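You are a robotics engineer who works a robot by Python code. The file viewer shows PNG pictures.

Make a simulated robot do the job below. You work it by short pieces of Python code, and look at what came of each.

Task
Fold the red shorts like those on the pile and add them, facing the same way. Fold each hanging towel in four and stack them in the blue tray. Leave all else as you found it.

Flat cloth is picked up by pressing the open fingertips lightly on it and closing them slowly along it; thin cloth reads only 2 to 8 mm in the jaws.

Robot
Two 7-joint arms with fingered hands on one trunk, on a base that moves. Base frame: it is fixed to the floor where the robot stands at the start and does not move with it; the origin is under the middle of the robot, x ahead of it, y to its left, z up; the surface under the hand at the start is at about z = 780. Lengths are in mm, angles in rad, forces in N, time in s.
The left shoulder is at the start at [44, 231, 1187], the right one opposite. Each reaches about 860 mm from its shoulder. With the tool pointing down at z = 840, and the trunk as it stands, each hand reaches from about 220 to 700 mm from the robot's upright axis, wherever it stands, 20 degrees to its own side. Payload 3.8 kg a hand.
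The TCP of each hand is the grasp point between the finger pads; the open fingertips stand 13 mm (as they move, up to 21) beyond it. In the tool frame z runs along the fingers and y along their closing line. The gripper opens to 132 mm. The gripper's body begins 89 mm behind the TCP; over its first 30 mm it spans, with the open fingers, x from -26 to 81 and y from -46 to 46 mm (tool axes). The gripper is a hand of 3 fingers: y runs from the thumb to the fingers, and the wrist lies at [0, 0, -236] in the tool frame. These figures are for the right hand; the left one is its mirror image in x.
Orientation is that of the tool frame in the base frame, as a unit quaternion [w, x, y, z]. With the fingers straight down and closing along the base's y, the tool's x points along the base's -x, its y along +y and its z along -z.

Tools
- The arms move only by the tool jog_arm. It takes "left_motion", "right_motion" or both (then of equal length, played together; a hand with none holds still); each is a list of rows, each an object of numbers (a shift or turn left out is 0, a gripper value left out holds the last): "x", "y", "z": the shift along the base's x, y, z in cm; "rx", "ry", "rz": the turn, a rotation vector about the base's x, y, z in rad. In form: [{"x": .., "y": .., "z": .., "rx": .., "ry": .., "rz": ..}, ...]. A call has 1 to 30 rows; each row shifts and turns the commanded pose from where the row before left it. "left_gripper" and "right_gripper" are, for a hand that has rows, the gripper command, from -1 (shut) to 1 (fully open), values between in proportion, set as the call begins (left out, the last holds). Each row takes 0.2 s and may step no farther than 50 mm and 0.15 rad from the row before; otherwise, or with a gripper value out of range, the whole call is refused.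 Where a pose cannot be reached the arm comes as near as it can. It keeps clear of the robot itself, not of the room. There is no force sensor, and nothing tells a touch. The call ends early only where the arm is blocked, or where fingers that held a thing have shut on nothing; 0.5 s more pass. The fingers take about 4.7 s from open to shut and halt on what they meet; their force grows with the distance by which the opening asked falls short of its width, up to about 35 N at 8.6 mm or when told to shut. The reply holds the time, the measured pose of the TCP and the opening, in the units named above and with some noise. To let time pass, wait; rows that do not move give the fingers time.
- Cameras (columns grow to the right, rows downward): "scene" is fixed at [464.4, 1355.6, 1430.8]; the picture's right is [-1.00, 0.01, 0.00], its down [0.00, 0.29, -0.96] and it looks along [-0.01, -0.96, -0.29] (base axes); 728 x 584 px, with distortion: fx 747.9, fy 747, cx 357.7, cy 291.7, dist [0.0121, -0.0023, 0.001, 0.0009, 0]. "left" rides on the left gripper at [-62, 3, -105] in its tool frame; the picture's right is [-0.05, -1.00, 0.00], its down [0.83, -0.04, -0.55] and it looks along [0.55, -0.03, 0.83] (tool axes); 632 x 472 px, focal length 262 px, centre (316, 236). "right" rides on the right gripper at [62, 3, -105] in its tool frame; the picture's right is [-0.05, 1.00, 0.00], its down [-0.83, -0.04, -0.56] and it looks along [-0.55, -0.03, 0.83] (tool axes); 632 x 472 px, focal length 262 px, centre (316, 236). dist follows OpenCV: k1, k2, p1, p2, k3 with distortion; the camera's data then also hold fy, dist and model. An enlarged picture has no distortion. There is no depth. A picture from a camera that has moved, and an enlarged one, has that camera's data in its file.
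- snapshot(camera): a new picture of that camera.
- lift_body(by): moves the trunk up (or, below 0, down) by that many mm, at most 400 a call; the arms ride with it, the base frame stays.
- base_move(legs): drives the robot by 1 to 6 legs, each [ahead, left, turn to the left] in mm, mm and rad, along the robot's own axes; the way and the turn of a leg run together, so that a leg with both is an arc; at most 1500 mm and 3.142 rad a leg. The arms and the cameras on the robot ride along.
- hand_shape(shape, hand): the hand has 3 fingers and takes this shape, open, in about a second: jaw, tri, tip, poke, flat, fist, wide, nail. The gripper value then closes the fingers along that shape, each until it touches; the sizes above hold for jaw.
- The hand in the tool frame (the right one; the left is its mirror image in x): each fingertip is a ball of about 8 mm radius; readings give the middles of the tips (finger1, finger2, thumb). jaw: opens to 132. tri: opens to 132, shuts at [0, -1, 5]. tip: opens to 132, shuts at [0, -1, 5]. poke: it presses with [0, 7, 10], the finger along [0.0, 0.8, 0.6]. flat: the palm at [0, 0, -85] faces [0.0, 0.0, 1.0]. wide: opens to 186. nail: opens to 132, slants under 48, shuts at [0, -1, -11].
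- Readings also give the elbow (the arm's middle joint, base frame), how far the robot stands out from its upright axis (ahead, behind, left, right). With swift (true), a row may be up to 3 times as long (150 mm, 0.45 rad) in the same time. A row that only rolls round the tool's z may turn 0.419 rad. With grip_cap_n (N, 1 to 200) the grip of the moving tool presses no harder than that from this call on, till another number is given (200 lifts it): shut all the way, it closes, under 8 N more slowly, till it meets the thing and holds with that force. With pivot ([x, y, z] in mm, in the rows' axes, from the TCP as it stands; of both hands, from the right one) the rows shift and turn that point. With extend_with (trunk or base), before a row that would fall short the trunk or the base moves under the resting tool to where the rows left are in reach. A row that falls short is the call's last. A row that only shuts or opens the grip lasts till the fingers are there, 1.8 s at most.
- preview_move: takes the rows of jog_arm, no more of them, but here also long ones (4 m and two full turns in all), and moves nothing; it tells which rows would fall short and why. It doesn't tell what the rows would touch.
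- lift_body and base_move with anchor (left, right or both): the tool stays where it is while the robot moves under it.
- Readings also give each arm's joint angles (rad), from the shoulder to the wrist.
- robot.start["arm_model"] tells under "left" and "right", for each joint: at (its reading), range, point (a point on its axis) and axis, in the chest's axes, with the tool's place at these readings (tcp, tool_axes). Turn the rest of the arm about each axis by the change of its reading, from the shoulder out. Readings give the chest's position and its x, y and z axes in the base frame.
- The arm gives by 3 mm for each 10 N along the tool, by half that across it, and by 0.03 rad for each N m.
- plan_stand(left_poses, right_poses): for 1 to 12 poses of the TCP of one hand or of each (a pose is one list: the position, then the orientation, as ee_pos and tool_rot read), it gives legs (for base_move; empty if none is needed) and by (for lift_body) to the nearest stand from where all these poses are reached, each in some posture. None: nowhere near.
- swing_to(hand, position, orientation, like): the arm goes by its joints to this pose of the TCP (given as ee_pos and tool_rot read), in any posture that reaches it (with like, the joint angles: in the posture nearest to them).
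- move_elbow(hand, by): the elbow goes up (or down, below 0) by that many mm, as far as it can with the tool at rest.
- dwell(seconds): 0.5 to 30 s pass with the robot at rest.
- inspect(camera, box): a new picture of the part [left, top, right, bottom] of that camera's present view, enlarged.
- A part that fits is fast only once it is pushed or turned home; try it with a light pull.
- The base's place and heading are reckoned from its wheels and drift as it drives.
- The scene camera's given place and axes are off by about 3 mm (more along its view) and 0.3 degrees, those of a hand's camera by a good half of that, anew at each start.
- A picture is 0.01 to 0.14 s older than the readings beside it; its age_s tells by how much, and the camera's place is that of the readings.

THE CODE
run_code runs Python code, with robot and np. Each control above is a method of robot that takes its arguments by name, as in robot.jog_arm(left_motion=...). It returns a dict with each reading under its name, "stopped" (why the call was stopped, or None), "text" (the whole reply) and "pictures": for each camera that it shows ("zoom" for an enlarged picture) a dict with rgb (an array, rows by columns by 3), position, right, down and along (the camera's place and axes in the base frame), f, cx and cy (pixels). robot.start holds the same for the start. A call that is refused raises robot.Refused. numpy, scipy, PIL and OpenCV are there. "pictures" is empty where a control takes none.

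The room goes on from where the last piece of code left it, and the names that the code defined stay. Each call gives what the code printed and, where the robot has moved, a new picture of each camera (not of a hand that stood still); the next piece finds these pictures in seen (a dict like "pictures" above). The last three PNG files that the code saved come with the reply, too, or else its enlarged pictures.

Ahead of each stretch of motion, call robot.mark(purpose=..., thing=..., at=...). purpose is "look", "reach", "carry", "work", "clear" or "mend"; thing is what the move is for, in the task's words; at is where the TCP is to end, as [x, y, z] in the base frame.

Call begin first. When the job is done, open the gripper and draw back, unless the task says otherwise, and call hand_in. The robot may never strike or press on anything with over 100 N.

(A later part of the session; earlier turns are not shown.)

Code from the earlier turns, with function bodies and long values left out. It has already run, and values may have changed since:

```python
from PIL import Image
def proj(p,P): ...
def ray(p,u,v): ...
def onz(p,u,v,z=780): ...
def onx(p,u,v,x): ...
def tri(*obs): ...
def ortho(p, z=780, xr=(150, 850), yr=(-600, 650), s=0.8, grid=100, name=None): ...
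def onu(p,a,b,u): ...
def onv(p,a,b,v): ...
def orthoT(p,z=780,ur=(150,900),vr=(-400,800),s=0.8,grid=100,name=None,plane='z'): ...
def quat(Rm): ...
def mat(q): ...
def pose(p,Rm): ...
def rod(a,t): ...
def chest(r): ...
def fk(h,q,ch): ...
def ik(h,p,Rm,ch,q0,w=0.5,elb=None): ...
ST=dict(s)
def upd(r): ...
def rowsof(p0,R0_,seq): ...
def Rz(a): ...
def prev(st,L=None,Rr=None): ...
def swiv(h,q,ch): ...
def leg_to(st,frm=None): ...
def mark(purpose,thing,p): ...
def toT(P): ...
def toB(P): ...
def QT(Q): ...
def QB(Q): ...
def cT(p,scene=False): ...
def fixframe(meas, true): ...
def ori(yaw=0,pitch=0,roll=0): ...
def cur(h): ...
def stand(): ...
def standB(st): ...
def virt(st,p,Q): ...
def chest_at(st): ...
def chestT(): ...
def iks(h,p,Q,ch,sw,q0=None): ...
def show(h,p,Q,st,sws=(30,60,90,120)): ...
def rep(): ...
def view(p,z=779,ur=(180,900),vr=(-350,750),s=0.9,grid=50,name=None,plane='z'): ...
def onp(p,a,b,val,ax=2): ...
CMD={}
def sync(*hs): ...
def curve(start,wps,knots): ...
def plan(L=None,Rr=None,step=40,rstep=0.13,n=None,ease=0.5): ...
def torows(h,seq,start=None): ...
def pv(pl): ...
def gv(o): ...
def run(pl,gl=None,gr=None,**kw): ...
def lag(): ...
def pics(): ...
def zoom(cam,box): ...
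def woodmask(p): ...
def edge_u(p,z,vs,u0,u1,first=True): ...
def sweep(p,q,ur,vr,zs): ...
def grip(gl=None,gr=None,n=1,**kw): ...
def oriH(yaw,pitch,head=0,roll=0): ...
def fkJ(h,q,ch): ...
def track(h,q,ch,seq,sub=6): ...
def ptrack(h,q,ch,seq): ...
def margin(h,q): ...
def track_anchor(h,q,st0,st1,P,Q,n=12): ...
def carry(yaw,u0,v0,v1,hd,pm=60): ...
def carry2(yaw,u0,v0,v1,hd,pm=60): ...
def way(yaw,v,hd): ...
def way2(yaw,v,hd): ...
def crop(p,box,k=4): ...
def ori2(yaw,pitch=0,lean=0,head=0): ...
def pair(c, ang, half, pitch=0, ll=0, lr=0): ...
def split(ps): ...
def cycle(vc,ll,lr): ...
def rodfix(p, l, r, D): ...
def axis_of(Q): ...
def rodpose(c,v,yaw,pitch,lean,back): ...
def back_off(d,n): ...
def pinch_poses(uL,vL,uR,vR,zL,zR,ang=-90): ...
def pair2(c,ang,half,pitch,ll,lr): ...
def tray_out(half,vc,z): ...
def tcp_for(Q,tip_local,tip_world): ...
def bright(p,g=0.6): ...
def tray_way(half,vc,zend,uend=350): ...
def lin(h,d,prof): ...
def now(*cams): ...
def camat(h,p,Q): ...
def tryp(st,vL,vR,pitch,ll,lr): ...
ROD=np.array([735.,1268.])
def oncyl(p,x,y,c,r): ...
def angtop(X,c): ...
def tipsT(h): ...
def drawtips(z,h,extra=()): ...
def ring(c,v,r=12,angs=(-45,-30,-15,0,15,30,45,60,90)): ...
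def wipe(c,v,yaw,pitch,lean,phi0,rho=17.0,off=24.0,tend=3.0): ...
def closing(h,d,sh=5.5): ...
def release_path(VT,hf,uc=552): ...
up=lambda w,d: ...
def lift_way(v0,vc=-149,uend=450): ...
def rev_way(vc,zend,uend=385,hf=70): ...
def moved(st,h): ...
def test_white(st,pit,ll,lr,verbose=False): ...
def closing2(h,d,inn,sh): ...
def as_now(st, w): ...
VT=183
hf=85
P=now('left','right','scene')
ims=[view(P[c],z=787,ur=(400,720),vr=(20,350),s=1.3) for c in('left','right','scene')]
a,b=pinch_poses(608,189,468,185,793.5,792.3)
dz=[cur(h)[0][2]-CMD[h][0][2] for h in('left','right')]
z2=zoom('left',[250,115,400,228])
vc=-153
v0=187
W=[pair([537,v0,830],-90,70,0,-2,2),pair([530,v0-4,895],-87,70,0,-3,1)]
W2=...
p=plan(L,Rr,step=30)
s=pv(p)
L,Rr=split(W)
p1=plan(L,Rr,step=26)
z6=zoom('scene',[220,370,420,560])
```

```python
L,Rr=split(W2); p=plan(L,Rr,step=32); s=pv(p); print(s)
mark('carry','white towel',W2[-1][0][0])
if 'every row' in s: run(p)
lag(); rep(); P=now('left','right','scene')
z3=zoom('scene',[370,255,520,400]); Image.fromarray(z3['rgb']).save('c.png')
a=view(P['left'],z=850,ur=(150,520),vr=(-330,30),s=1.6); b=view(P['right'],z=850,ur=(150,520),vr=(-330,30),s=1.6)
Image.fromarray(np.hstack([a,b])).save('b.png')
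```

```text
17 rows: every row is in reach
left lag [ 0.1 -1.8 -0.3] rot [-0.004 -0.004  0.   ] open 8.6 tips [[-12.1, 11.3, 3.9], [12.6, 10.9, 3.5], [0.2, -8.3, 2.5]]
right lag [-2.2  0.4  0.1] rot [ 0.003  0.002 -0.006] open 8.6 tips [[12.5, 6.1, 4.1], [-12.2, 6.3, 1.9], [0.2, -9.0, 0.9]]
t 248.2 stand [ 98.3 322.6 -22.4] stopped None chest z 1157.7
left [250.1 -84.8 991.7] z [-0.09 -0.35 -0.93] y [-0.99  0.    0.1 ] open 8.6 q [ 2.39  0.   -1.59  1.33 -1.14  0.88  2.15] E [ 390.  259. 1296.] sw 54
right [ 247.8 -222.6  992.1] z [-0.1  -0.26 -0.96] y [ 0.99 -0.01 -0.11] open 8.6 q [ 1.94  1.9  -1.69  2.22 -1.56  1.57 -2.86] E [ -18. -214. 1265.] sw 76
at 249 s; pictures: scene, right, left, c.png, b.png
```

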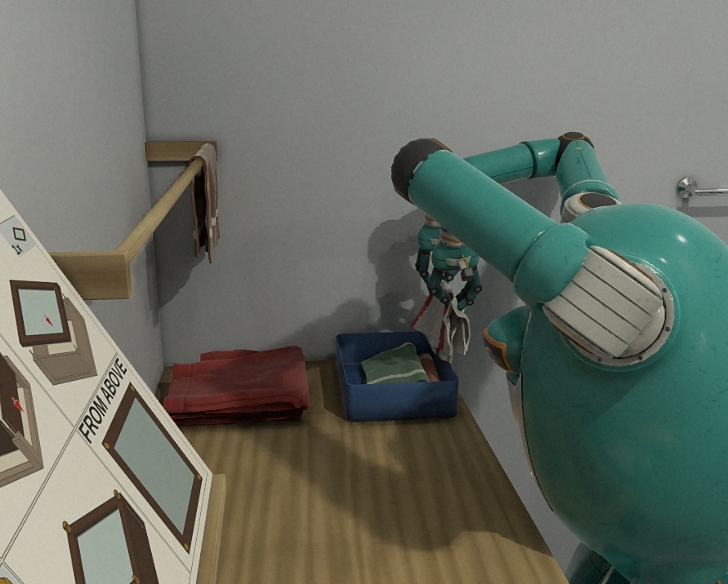

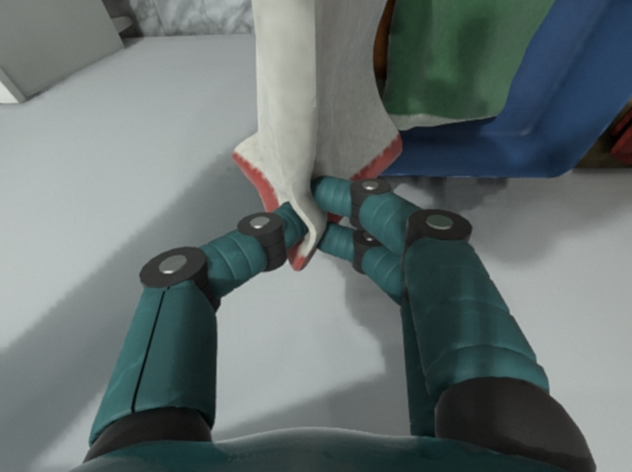

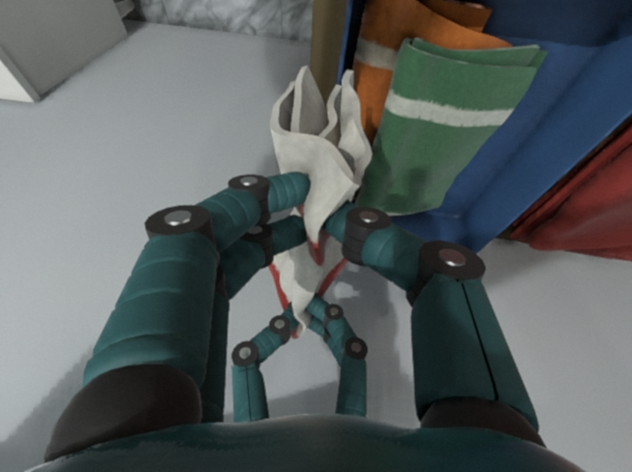

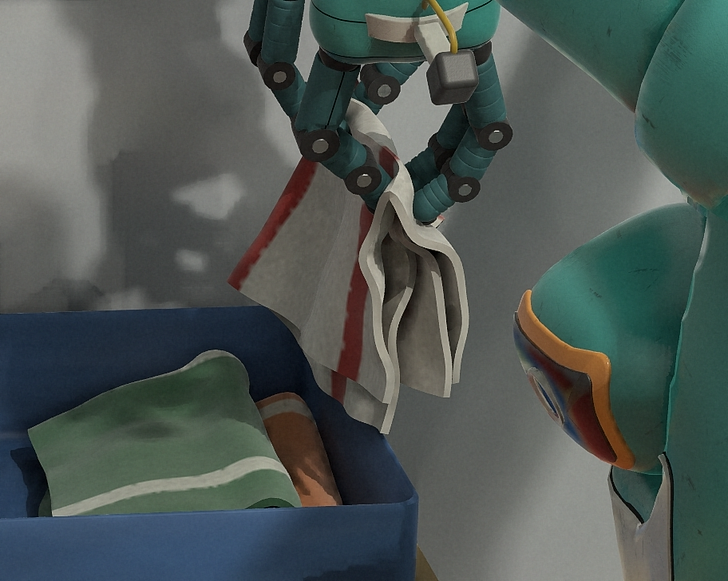

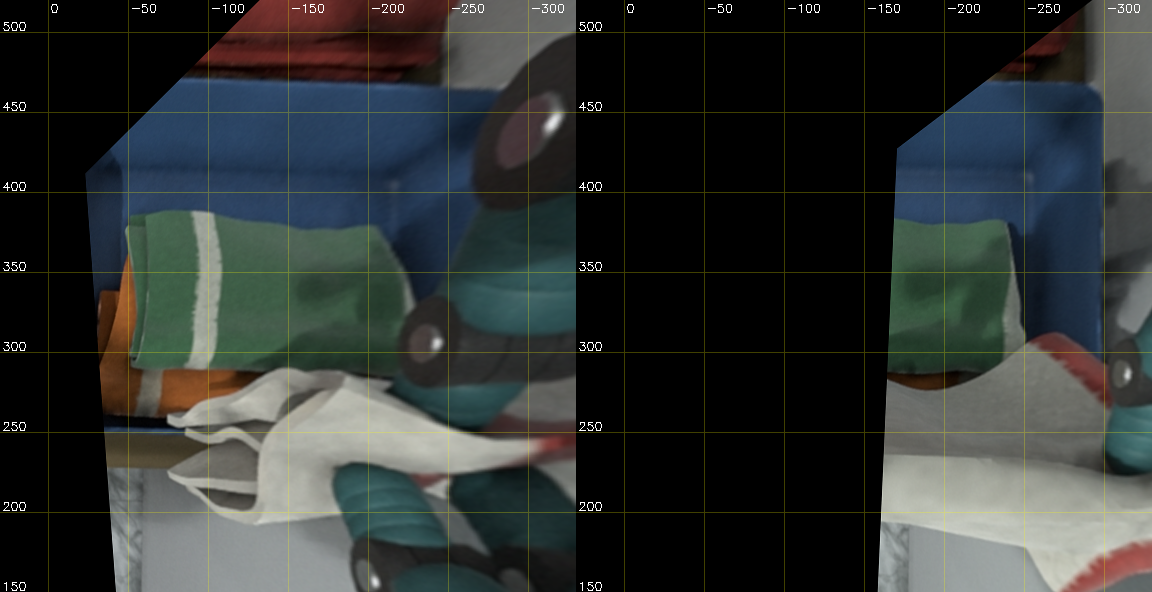

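```python
def rev_way(vc,zend,uend=390,hf=70,zd=900):
    return [pair([218,vc,975],0,hf,-10,-20,-15),pair([195,vc,946],0,hf,-14,-20,-15),pair([207,vc,zd+10],0,hf,-16,-20,-15),pair([275,vc,zd],0,hf,-18,-20,-15),pair([uend-45,vc,zd-3],0,hf,-20,-20,-15),pair([uend-12,vc,zend+28],0,hf,-20,-20,-15),pair([uend,vc,zend],0,hf,-20,-20,-15)]
W=rev_way(vc,848); L,Rr=split(W); p=plan(L,Rr,step=22); s=pv(p); print(s)
for h in('left','right'):
    o=track(h,ST[h+'_joint angles'],chestT(),p[h]); print(h,'err',max(a['err'] for a in o),'qmax',np.max([a['q'] for a in o],0).round(2),'qmin',np.min([a['q'] for a in o],0).round(2),min(a['vmin'] for a in o))
if 'every row' in s:
    mark('carry','white towel',W[-1][0][0]); run(p); lag()
    z3=zoom('scene',[320,300,480,430]); Image.fromarray(z3['rgb']).save('c.png')
```

```text
16 rows: every row is in reach
left err 0.005695026382460297 qmax [ 2.38  0.07 -1.58  1.35 -1.05  0.92  2.22] qmin [ 1.84 -0.09 -1.66  0.93 -1.16  0.71  1.53] 242.40108730345352
right err 0.0039012650900711824 qmax [ 1.93  1.95 -1.7   2.28 -1.54  1.58 -2.78] qmin [ 1.71  1.17 -1.83  1.52 -1.69  1.48 -2.88] -229.54067685126938
left lag [-1.1 -2.1  0.3] rot [-0.001  0.    -0.   ] open 8.6 tips [[-12.1, 11.3, 3.9], [12.4, 10.7, 5.0], [0.2, -8.3, 2.5]]
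right lag [-2.   0.7  0.6] rot [ 0.004  0.002 -0.004] open 8.6 tips [[12.1, 4.6, 3.4], [-12.2, 6.3, 1.9], [0.2, -10.3, 1.7]]
at 253 s; pictures: scene, right, left, c.png
```

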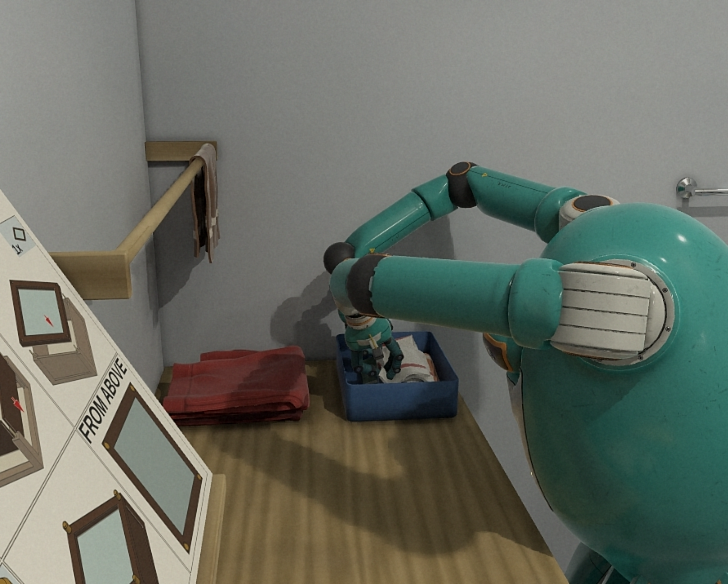

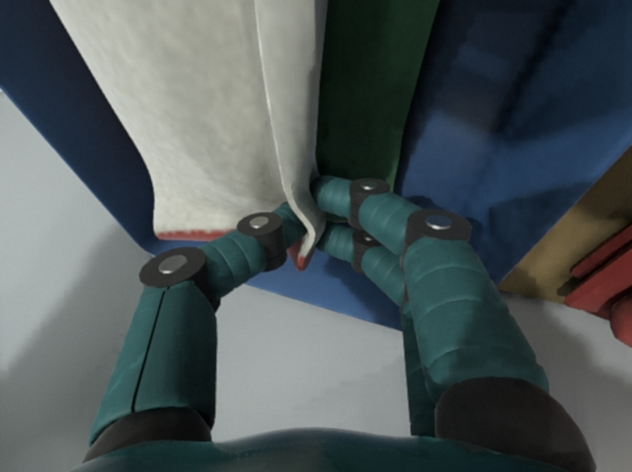

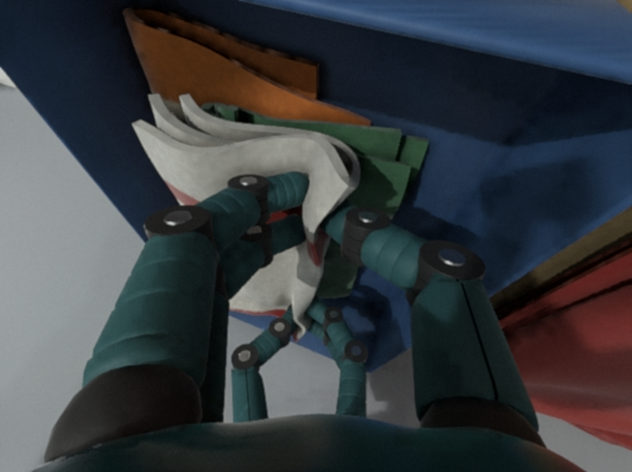

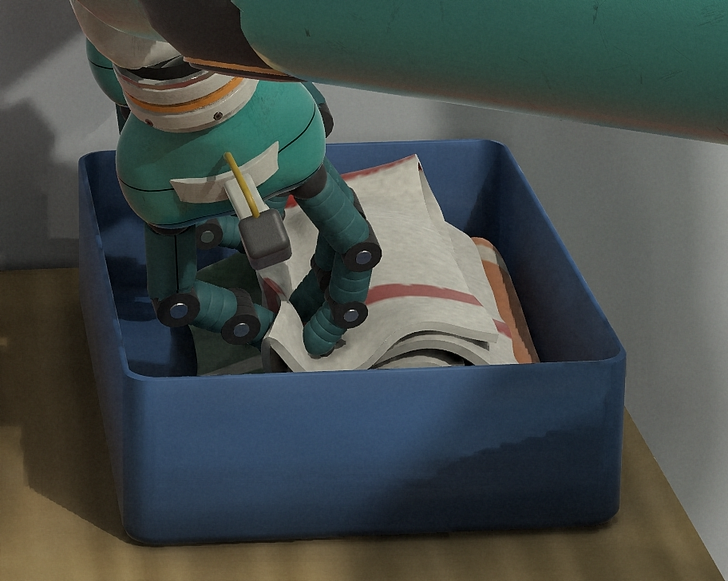

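```python
def rev_out(vc,z,u=390):
    Wa=[pair([u+4,vc,z+2],0,70,-18,-20,-15),pair([u+11,vc,z+7],0,70,-14,-20,-15)]
    L,Rr=split(Wa); pa=plan(L,Rr,n=6); CM0=dict(CMD)
    for h in CMD: CMD[h]=pa[h][-1]
    Wb=[pair([u+16,vc+2,z+24],0,70,-9,-20,-15),pair([u+10,vc+12,z+66],0,71,-2,-19,-15),pair([u-5,vc+42,z+122],0,73,6,-17,-13)]
    L,Rr=split(Wb); pb=plan(L,Rr,step=24); CMD.update(CM0)
    return {h:pa[h]+pb[h] for h in pa}
p=rev_out(vc,848); s=pv(p); print(s)
mark('clear','white towel',p['left'][-1][0])
if 'every row' in s: run(p,gl=46,gr=46)
rep(); P=now('left','right','scene')
a=view(P['left'],z=845,ur=(200,520),vr=(-330,30),s=1.8); b=view(P['right'],z=845,ur=(200,520),vr=(-330,30),s=1.8)
Image.fromarray(np.hstack([a,b])).save('b.png')
z2=zoom('left',[150,50,400,238]); Image.fromarray(bright(z2,0.8)).save('a.png')
z3=zoom('scene',[320,300,480,430]); Image.fromarray(z3['rgb']).save('c.png')
```

```text
12 rows: every row is in reach
t 256.1 stand [ 98.3 322.6 -22.4] stopped None chest z 1157.7
left [384.8 -38.3 969.5] z [ 0.1  -0.29 -0.95] y [-0.99 -0.   -0.11] open 45.9 q [ 2.35  0.18 -1.75  1.44 -1.25  0.91  2.06] E [ 435.  297. 1306.] sw 50
right [ 384.5 -183.8  970.6] z [ 0.1  -0.22 -0.97] y [ 0.99 -0.    0.11] open 46.9 q [ 1.96  1.58 -1.73  2.05 -1.61  1.32 -2.64] E [  84. -223. 1269.] sw 71
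at 256 s; pictures: scene, right, left, b.png, a.png, c.png
```

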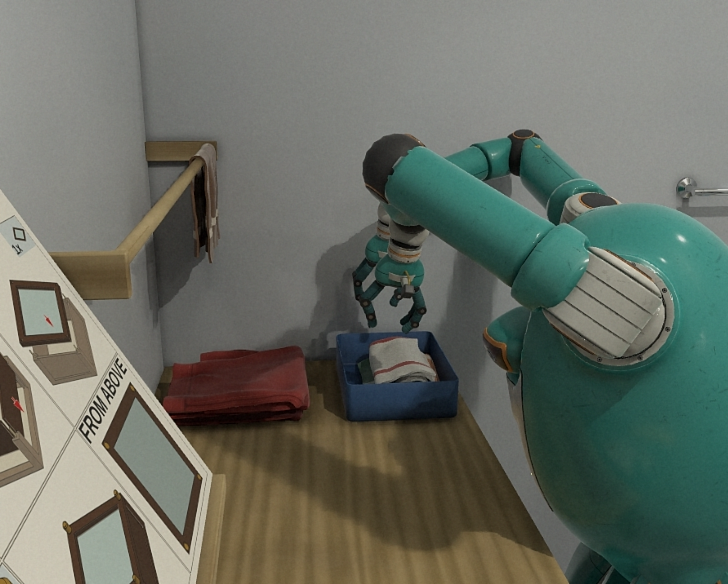

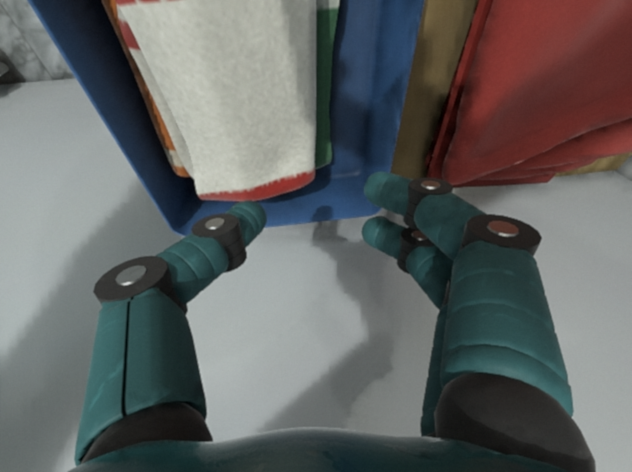

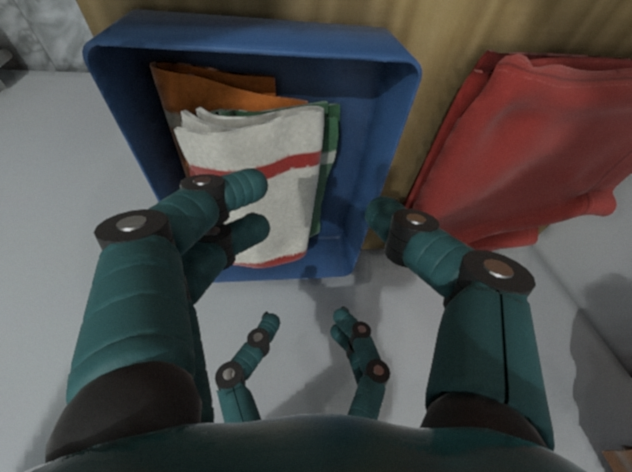

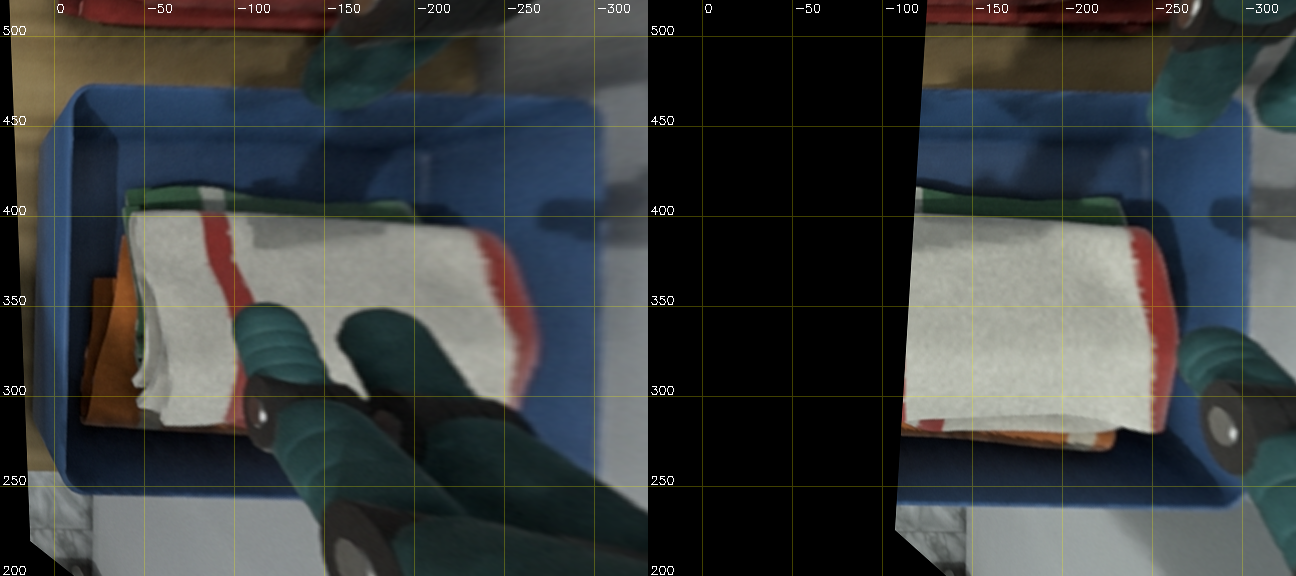

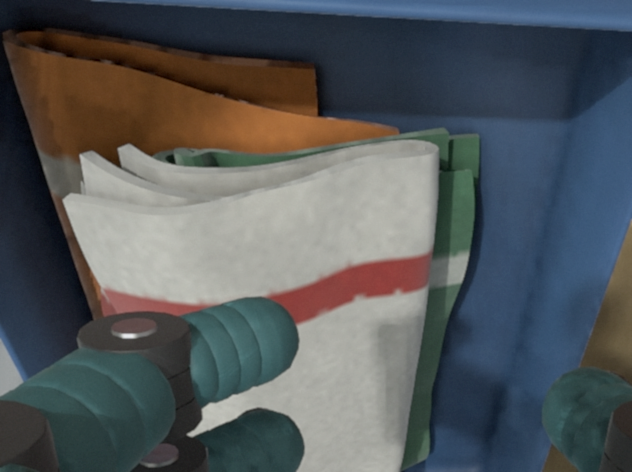

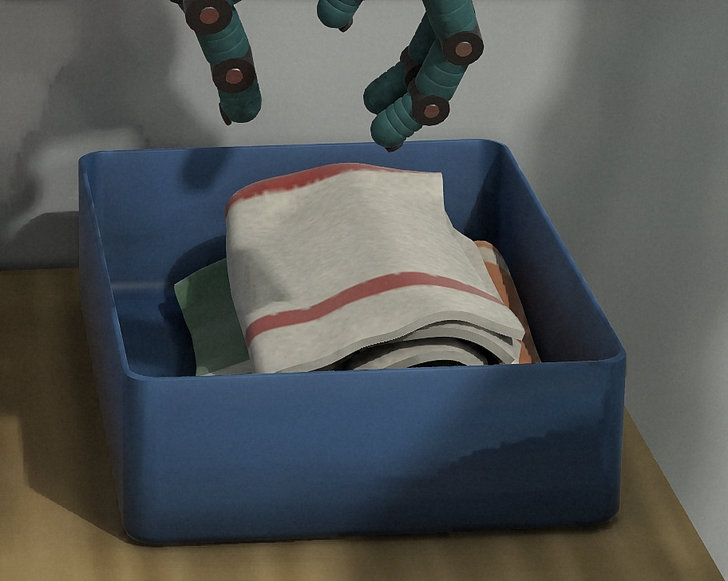

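```python
def test_brown(st,pit,ll,lr,vL=-124,vR=-278,ret=False):
    res={}
    for h,v,yaw,lean in(('left',vL,90,ll),('right',vR,-90,lr)):
        pre=rodpose(ROD,v,yaw,pit,lean,75); g=rodpose(ROD+[5,4],v,yaw,pit,lean,-5)
        mid=(np.array([640,pre[0][1]+25,1312.]),pre[1])
        # first part is played at the present stand
        o0=track(h,ST[h+'_joint angles'],chestT(),[as_now(st,mid),as_now(st,pre)])
        seq=[pre,g,(np.array([717,v+10,1298.]),pre[1]),(np.array([660,v+45,1342.]),ori2(yaw,pit,lean+3)),(np.array([570,v+120,1330.]),ori2(yaw,40,lean+8)),(np.array([545,v+190,1265.]),ori2(yaw,40,lean+12))]
        o=track(h,o0[-1]['q'],chest_at(st),seq); res[h]=(o0,o)
    if ret: return res
    l,r=res['left'][1],res['right'][1]
    return 'L err %.0f q4 %.2f | R err %.0f q4 %.2f Ev'%(max(a['err'] for a in l),min(a['q'][3] for a in l),max(a['err'] for a in r),min(a['q'][3] for a in r)),[round(a['E'][1]) for a in r],'sw',round(r[0]['sw'])
for st in((105,160,-22),(105,130,-22),(105,100,-22),(105,120,-18),(105,160,-28),(105,190,-28),(105,130,-14),(105,100,-10)):
    for pit,ll,lr in((40,-20,-15),(42,-24,-22)):
        print(st,pit,ll,lr,*test_brown(st,pit,ll,lr))
```

```text
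(105, 160, -22) 40 -20 -15 L err 0 q4 0.73 | R err 1 q4 0.62 Ev [-236, -210, -223, -247, -288, -294] sw 80
(105, 160, -22) 42 -24 -22 L err 0 q4 0.89 | R err 0 q4 0.75 Ev [-235, -214, -225, -245, -275, -278] sw 76
(105, 130, -22) 40 -20 -15 L err 0 q4 0.94 | R err 0 q4 0.69 Ev [-258, -235, -247, -268, -305, -308] sw 78
(105, 130, -22) 42 -24 -22 L err 0 q4 1.06 | R err 0 q4 0.80 Ev [-254, -237, -246, -264, -290, -289] sw 74
(105, 100, -22) 40 -20 -15 L err 0 q4 1.09 | R err 0 q4 0.75 Ev [-278, -259, -268, -287, -320, -319] sw 76
(105, 100, -22) 42 -24 -22 L err 0 q4 1.19 | R err 0 q4 0.84 Ev [-271, -257, -264, -281, -304, -299] sw 72
(105, 120, -18) 40 -20 -15 L err 0 q4 0.86 | R err 0 q4 0.88 Ev [-282, -267, -274, -289, -320, -320] sw 79
(105, 120, -18) 42 -24 -22 L err 0 q4 0.99 | R err 0 q4 0.96 Ev [-275, -264, -270, -284, -304, -300] sw 75
(105, 160, -28) 40 -20 -15 L err 0 q4 0.96 | R err 16 q4 0.54 Ev [-200, -192, -193, -221, -274, -283] sw 78
(105, 160, -28) 42 -24 -22 L err 0 q4 1.08 | R err 2 q4 0.42 Ev [-205, -164, -184, -217, -254, -259] sw 74
(105, 190, -28) 40 -20 -15 L err 0 q4 0.75 | R err 22 q4 0.57 Ev [-187, -182, -185, -196, -256, -269] sw 87
(105, 190, -28) 42 -24 -22 L err 0 q4 0.91 | R err 8 q4 0.47 Ev [-182, -154, -157, -195, -236, -244] sw 76
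(105, 130, -14) 40 -20 -15 L err 0 q4 0.61 | R err 0 q4 0.99 Ev [-290, -278, -283, -296, -323, -323] sw 81
(105, 130, -14) 42 -24 -22 L err 0 q4 0.79 | R err 0 q4 1.07 Ev [-283, -275, -279, -290, -308, -304] sw 77
(105, 100, -10) 40 -20 -15 L err 0 q4 0.67 | R err 0 q4 1.14 Ev [-321, -314, -317, -325, -345, -339] sw 81
(105, 100, -10) 42 -24 -22 L err 0 q4 0.84 | R err 0 q4 1.20 Ev [-312, -308, -310, -317, -329, -319] sw 77
at 256 s; pictures: none, as the robot has not moved
```

```python
def brown_seq(h,pit,lean,v,p2=30,dv=(30,75,150)):
    yaw=90 if h=='left' else -90
    pre=rodpose(ROD,v,yaw,pit,lean,75); g=rodpose(ROD+[5,4],v,yaw,pit,lean,-5)
    return [pre,g,(np.array([717,v+12,1298.]),pre[1]),(np.array([660,v+dv[0],1342.]),ori2(yaw,(pit+p2)/2,lean)),(np.array([572,v+dv[1],1335.]),ori2(yaw,p2,lean)),(np.array([545,v+dv[2],1270.]),ori2(yaw,p2-2,lean))]
for st in((105,165,-23),(105,180,-23),(105,175,-25),(105,195,-22)):
  for pit,ll,lr in((42,-25,-23),(45,-28,-27)):
    out=[]
    for h,lean,v in(('left',ll,-124),('right',lr,-278)):
        seq=brown_seq(h,pit,lean,v); mid=(np.array([640,seq[0][0][1]+25,1312.]),seq[0][1])
        o0=track(h,ST[h+'_joint angles'],chestT(),[as_now(st,mid),as_now(st,seq[0])]); o=track(h,o0[-1]['q'],chest_at(st),seq)
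        out+=['%s err %.0f q4 %.2f q1 %.2f'%(h[0],max(a['err'] for a in o),min(a['q'][3] for a in o),max(a['q'][0] for a in o))]
    print(st,pit,ll,lr,out,[round(a['E'][1]) for a in o])
```

```text
(105, 165, -23) 42 -25 -23 ['l err 0 q4 0.92 q1 2.71', 'r err 0 q4 0.69 q1 2.50'] [-225, -201, -213, -211, -243, -239]
(105, 165, -23) 45 -28 -27 ['l err 0 q4 1.04 q1 2.71', 'r err 0 q4 0.82 q1 2.51'] [-230, -211, -220, -212, -237, -230]
(105, 180, -23) 42 -25 -23 ['l err 0 q4 0.82 q1 2.70', 'r err 0 q4 0.65 q1 2.49'] [-214, -188, -202, -200, -234, -233]
(105, 180, -23) 45 -28 -27 ['l err 0 q4 0.96 q1 2.70', 'r err 0 q4 0.79 q1 2.50'] [-220, -199, -209, -202, -228, -224]
(105, 175, -25) 42 -25 -23 ['l err 0 q4 0.92 q1 2.72', 'r err 0 q4 0.55 q1 2.49'] [-208, -175, -194, -193, -231, -230]
(105, 175, -25) 45 -28 -27 ['l err 0 q4 1.04 q1 2.72', 'r err 0 q4 0.71 q1 2.50'] [-215, -190, -203, -196, -224, -221]
(105, 195, -22) 42 -25 -23 ['l err 0 q4 0.65 q1 2.68', 'r err 0 q4 0.65 q1 2.48'] [-208, -181, -195, -194, -228, -228]
(105, 195, -22) 45 -28 -27 ['l err 0 q4 0.83 q1 2.68', 'r err 0 q4 0.79 q1 2.49'] [-214, -193, -203, -196, -222, -220]
at 256 s; pictures: none, as the robot has not moved
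```

```python
Sb=(102,165,-22.4); PIT,LL,LR=42,-25,-23
preL=rodpose(ROD,-124,90,PIT,LL,78); preR=rodpose(ROD,-274,-90,PIT,LR,78)
aL,aR=as_now(Sb,preL),as_now(Sb,preR); print(aL[0],aR[0])
L=[(np.array([480,5,1115.]),ori2(90,20,-20)),(np.array([580,45,1265.]),ori2(90,34,-23)),(np.array([638,aL[0][1]-2,1315.]),ori2(90,PIT-2,LL)),aL]
Rr=[(np.array([480,-145,1115.]),ori2(-90,20,-17)),(np.array([580,-106,1265.]),ori2(-90,34,-21)),(np.array([638,aR[0][1]-2,1315.]),ori2(-90,PIT-2,LR)),aR]
p=plan(L,Rr,step=42); s=pv(p); print(s)
o=track('right',ST['right_joint angles'],chestT(),p['right']); print('elbow v min',min(a['vmin'] for a in o),'end',o[-1]['E'])
mark('reach','brown towel',preL[0])
if 'every row' in s:
    r=run(p,gl=32,gr=32); rep()
    Ev=toT(ST['right_elbow'])[1]-(stand()[1]-Sb[1]); print('elbow after drive',Ev)
    sL=brown_seq('left',PIT,LL,-124); sR=brown_seq('right',PIT,LR,-276); s=prev(Sb,sL,sR); print(s)
    if not r['stopped'] and Ev>-250 and 'every row' in s:
        r=upd(robot.base_move(legs=[leg_to(Sb)])); sync(); rep()
        z6=zoom('scene',[130,90,290,280]); Image.fromarray(z6['rgb']).save('b.png')
```

```text
[ 683.975   66.568 1320.534] [ 683.243  -85.92  1321.357]
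12 rows: every row is in reach
elbow v min -220.26596940394472 end [ 272.186  -67.004 1366.48 ]
t 259.0 stand [ 98.3 322.6 -22.4] stopped None chest z 1158.7
left [ 684.3   65.9 1319.5] z [ 0.61 -0.42 -0.67] y [-0.74  0.   -0.67] open 31.4 q [ 2.56  0.69 -1.72  1.14 -1.37  1.13  1.25] E [ 455.  443. 1407.] sw 56
right [ 682.7  -86.  1321.7] z [ 0.61 -0.39 -0.69] y [ 0.75 -0.    0.67] open 31.4 q [ 2.36  0.81 -1.48  0.99 -1.71  1.41 -2.69] E [ 273.  -67. 1366.] sw 76
elbow after drive -224.4777415861961
every row is in reach
t 261.3 stand [106.5 166.8 -23. ] stopped None chest z 1158.5
left [ 686.9  -91.6 1318.8] z [ 0.61 -0.42 -0.67] y [-0.74  0.   -0.67] open 31.4 q [ 2.56  0.69 -1.72  1.14 -1.37  1.13  1.26] E [ 459.  287. 1407.] sw 56
right [ 684.8 -243.9 1320.8] z [ 0.61 -0.39 -0.69] y [ 0.74 -0.    0.67] open 31.4 q [ 2.36  0.81 -1.49  1.   -1.71  1.41 -2.68] E [ 275. -225. 1365.] sw 76
at 261 s; pictures: scene, right, left, b.png
```

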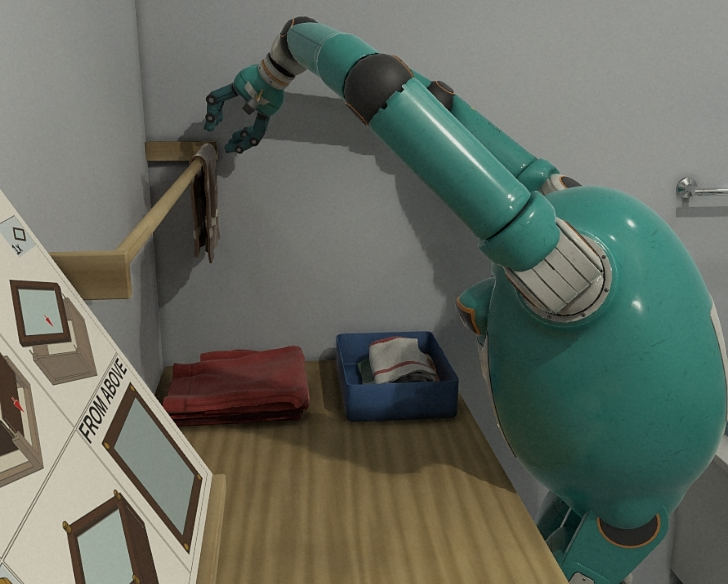

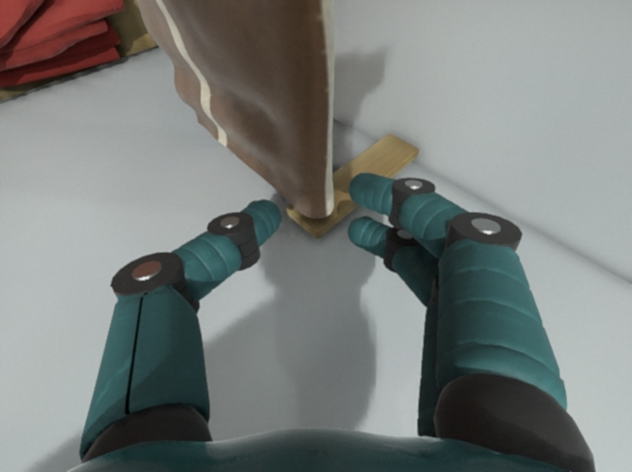

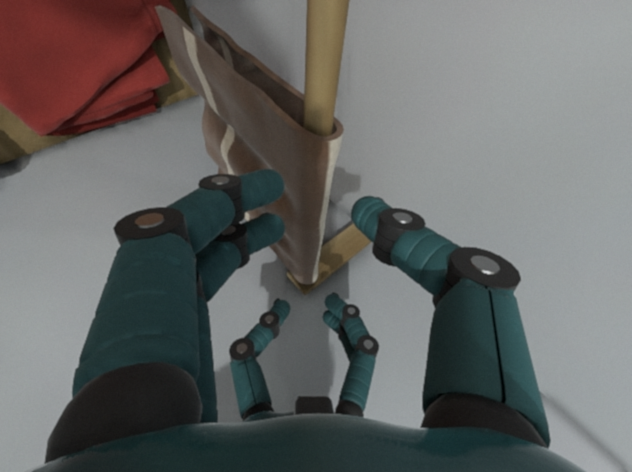

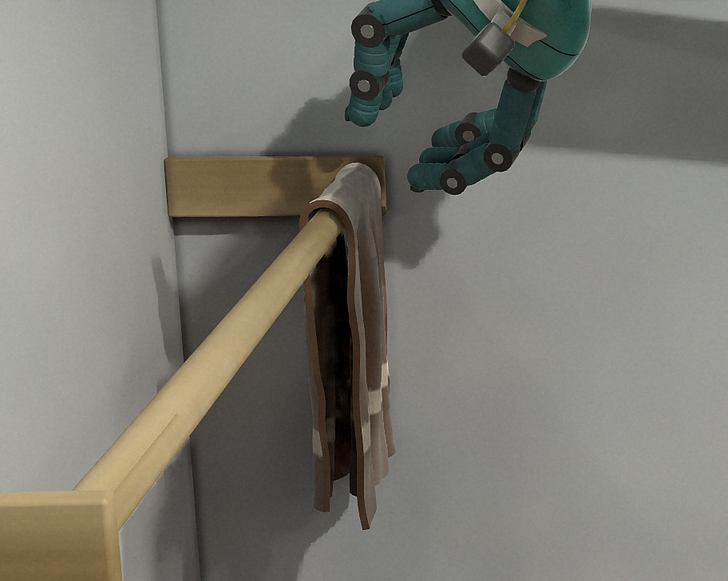

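```python
P=pics()
zl=zoom('left',[275,75,375,150]); zr=zoom('right',[270,170,370,245])
Image.fromarray(np.hstack([bright(zl,0.8),bright(zr,0.8)])).save('a.png')
zl2=zoom('left',[260,235,360,310]); zr2=zoom('right',[250,0,390,105])
Image.fromarray(np.hstack([bright(zl2,0.8),bright(zr2,0.8)])).save('b.png')
print(zl['position'],zr['position'])
```

```text
[ 637.714    9.275 1367.3  ] [ 638.186 -145.894 1377.2  ]
at 261 s; pictures: a.png, b.png
```

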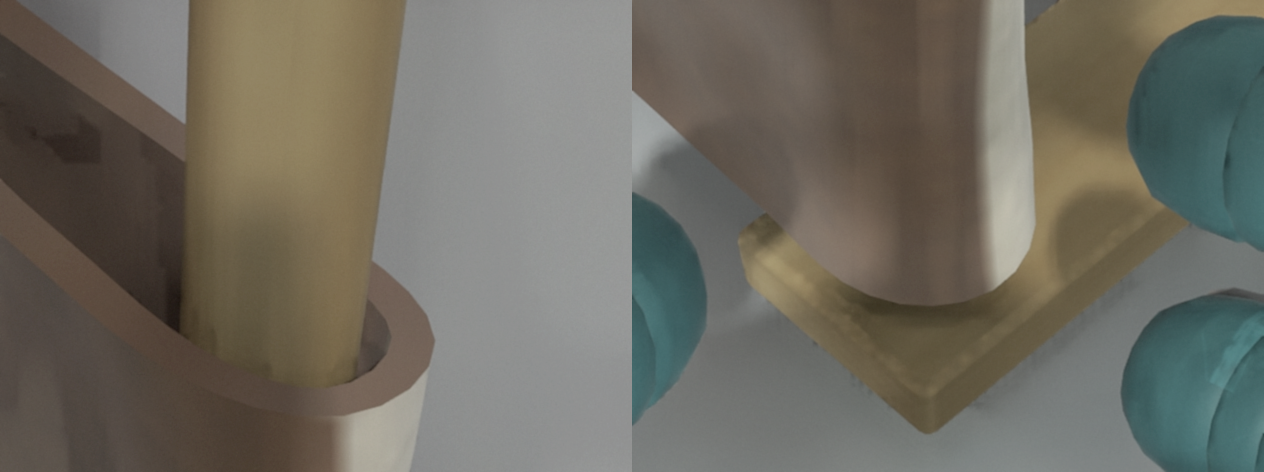

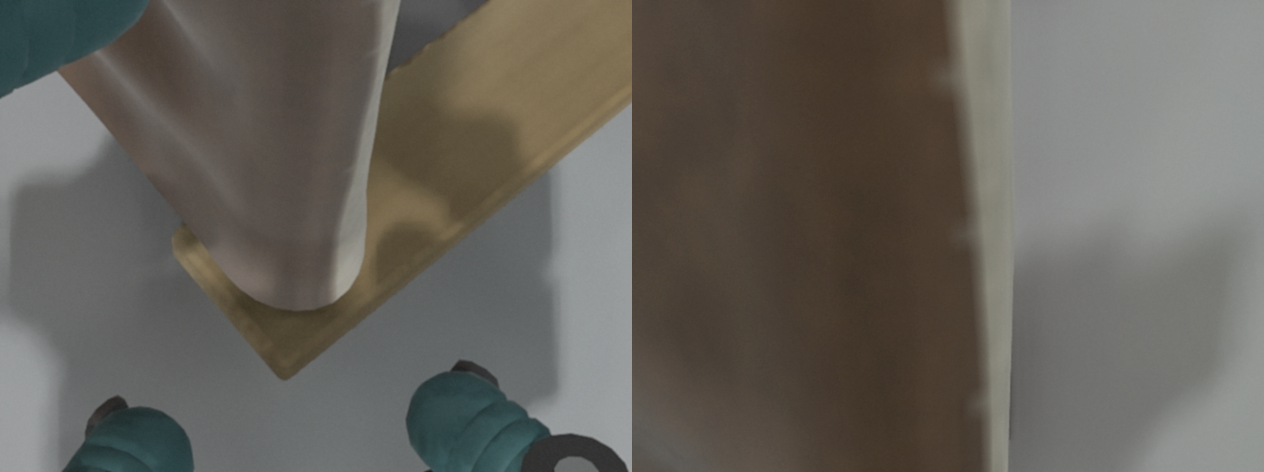

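```python
cL=rodfix(zl,(187,150),(385,150),17.3); print('rod L',cL.round(1))
print('bracket corner',tri((zr,299,398),(zl2,287,362)),'wall corner',tri((zr,298,434),(zl2,285,380)))
print('towel right edge',tri((zr,300,305),(zl2,305,311)))
print('left edge',oncyl(zl,300,414,cL,13).round(1))
# far silhouette of the cloth from the right camera -> lateral place of the rod there
pr=np.radians(PIT); nn=np.array([-np.cos(pr),0,-np.sin(pr)]); aa=np.array([np.sin(pr),0,-np.cos(pr)])
def sil(z,x,y,c):
    d=ray(z,x,y)[[0,2]]; d/=np.linalg.norm(d); o=z['position'][[0,2]]; w=c-o; return abs(w[0]*d[1]-w[1]*d[0])
print('silhouette distance from cL: right cam',[round(sil(zr,*q,cL),1) for q in((392,10),(403,210))],[round(sil(zr2,*q,cL),1) for q in((378,20),(381,300))],'left cam',[round(sil(zl,*q,cL),1) for q in((434,342),(412,465))],[round(sil(zl2,*q,cL),1) for q in((398,5),(367,200))])
cR=cL+[-2.0,-1.3]
print('right edge',oncyl(zr,300,305,cR,13).round(1))
zl=zoom('left',[235,110,405,237]); zr=zoom('right',[235,110,405,237])
Image.fromarray(np.hstack([drawtips(zl,'left',ring(cL,-122,12.5)),drawtips(zr,'right',ring(cR,-276,12.5))])).save('a.png')
```

```text
rod L [ 733.7 1265.8]
bracket corner (array([ 716.376, -331.361, 1280.504]), [0.9, 0.9]) wall corner (array([ 714.766, -337.265, 1281.755]), [0.8, 0.8])
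towel right edge (array([ 722.611, -319.609, 1276.669]), [0.4, 0.4])
left edge [ 727.1  -92.5 1277. ]
silhouette distance from cL: right cam [np.float64(11.5), np.float64(13.1)] [np.float64(12.0), np.float64(12.5)] left cam [np.float64(15.5), np.float64(15.2)] [np.float64(11.8), np.float64(10.9)]
right edge [ 723.7 -322.5 1274.8]
at 261 s; pictures: a.png
```

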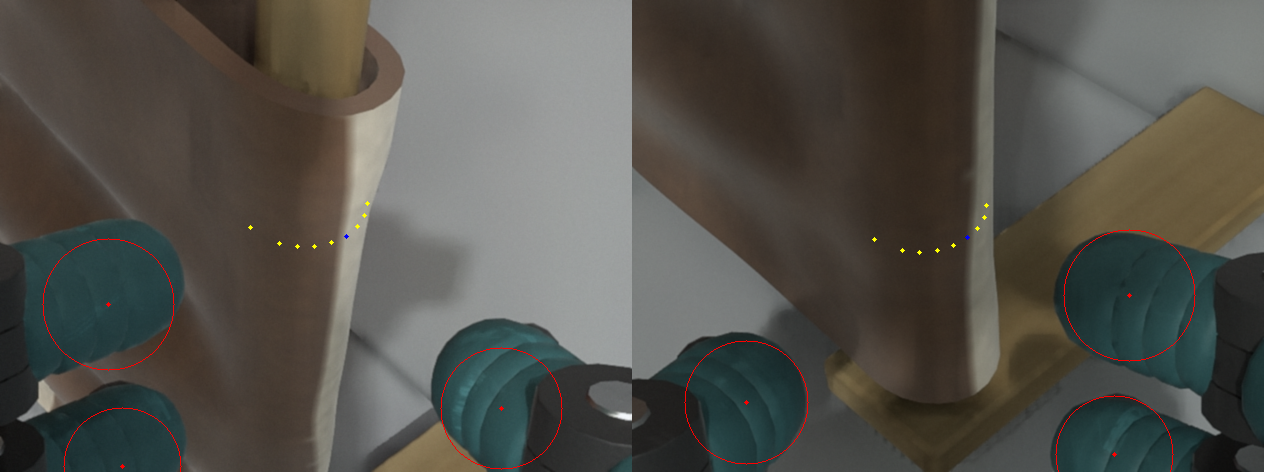

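```python
def wipe2(c,v,yaw,pitch,lean,phi0,rho,tend):
    w,n=wipe(c,v,yaw,pitch,lean,phi0,rho=rho,tend=tend); out=[]
    for i,(q,Q) in enumerate(w):
        q=q.copy(); q[1]=v+(17,8,3,0,0,0,0,0)[i]; out.append((q,Q))
    return out
cR=np.array([732.3,1265.6])
wl=wipe2(cL,-125,90,PIT,LL,64,18,0); wr=wipe2(cR,-282,-90,PIT,LR,45,16,3)
p={'left':wl,'right':wr}; s=pv(p); print(s)
o=track('right',ST['right_joint angles'],chestT(),wr); print('elbow',[round(a['E'][1]) for a in o],'q4',o[-1]['q'][3])
if 'every row' in s:
    mark('reach','brown towel',wl[-1][0]); run(p); lag()
    zl=zoom('left',[215,110,425,267]); zr=zoom('right',[215,110,425,267])
    Image.fromarray(np.hstack([drawtips(zl,'left',ring(cL,-121,12.5)),drawtips(zr,'right',ring(cR,-278,12.5))])).save('a.png')
```

```text
8 rows: every row is in reach
elbow [-223, -217, -214, -212, -210, -209, -209, -207] q4 0.7220914588217416
left lag [-1.1  0.3  0.4] rot [ 0.001 -0.    -0.002] open 32.3 tips [[-11.5, 24.2, 5.4], [11.6, 25.7, 5.1], [0.2, -25.4, 4.6]]
right lag [-1.1  0.1 -0.4] rot [ 0.003  0.003 -0.003] open 32.3 tips [[12.2, 24.1, 4.6], [-11.6, 23.7, 5.5], [0.0, -27.0, 4.8]]
at 264 s; pictures: scene, right, left, a.png
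```

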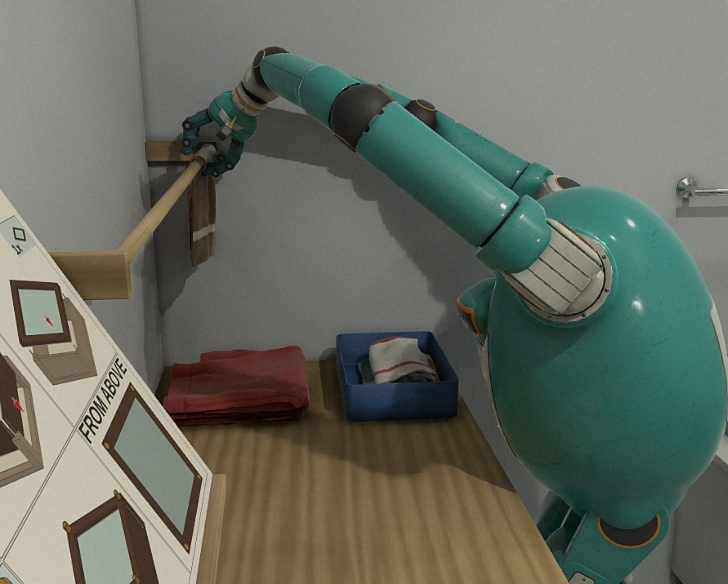

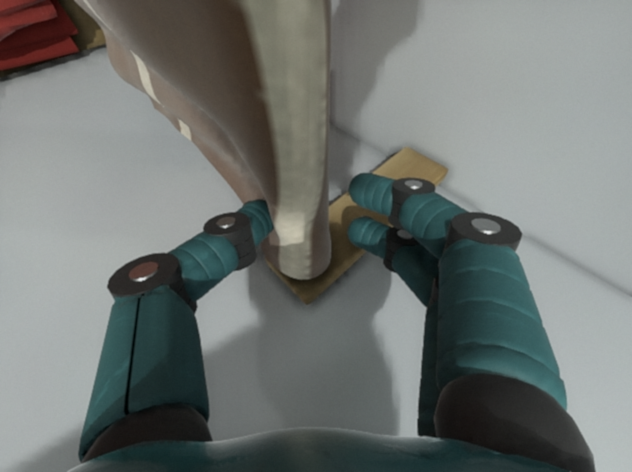

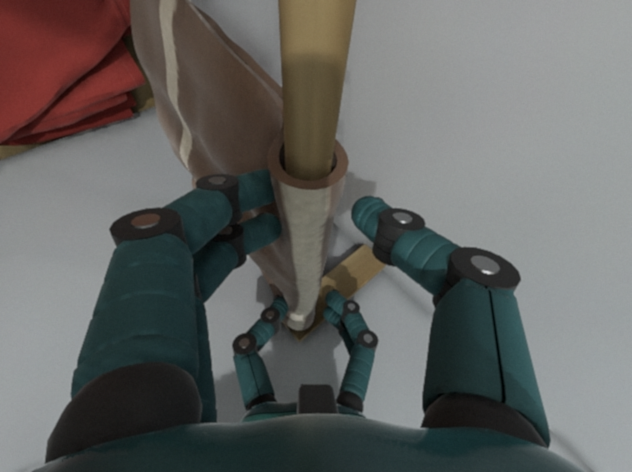

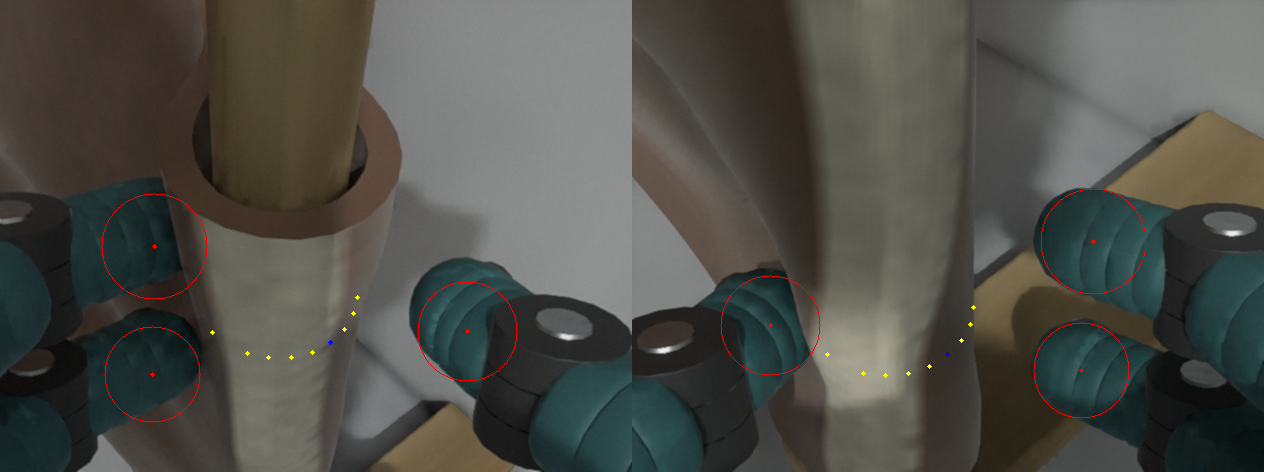

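```python
def closing3(h,d,sh):
    p0,Q=CMD[h]; return [(p0+aa*d*a+nn*sh*b,Q) for a,b in((0.7,0),(1,0),(1,0.25),(1,0.5),(1,0.75),(1,1),(1,1))]
p={'left':closing3('left',-3,3.5),'right':closing3('right',-5.5,4.0)}
mark('reach','brown towel',p['left'][-1][0])
run(p,gl=0,gr=0,grip_cap_n=12); lag()
zl=zoom('left',[215,110,425,267]); zr=zoom('right',[215,110,425,267])
Image.fromarray(np.hstack([drawtips(zl,'left',ring(cL,-121,12.5)),drawtips(zr,'right',ring(cR,-278,12.5))])).save('a.png')
```

```text
left lag [1.  0.7 1.4] rot [-0.004 -0.004 -0.002] open 17.5 tips [[-12.0, 23.4, 6.1], [11.9, 22.7, 5.4], [0.0, -14.0, 4.9]]
right lag [1.1 1.  2.3] rot [ 0.002 -0.005 -0.   ] open 14.5 tips [[12.0, 10.9, 7.1], [-11.8, 9.3, 7.5], [-0.6, -24.2, 3.5]]
at 266 s; pictures: scene, right, left, a.png
```

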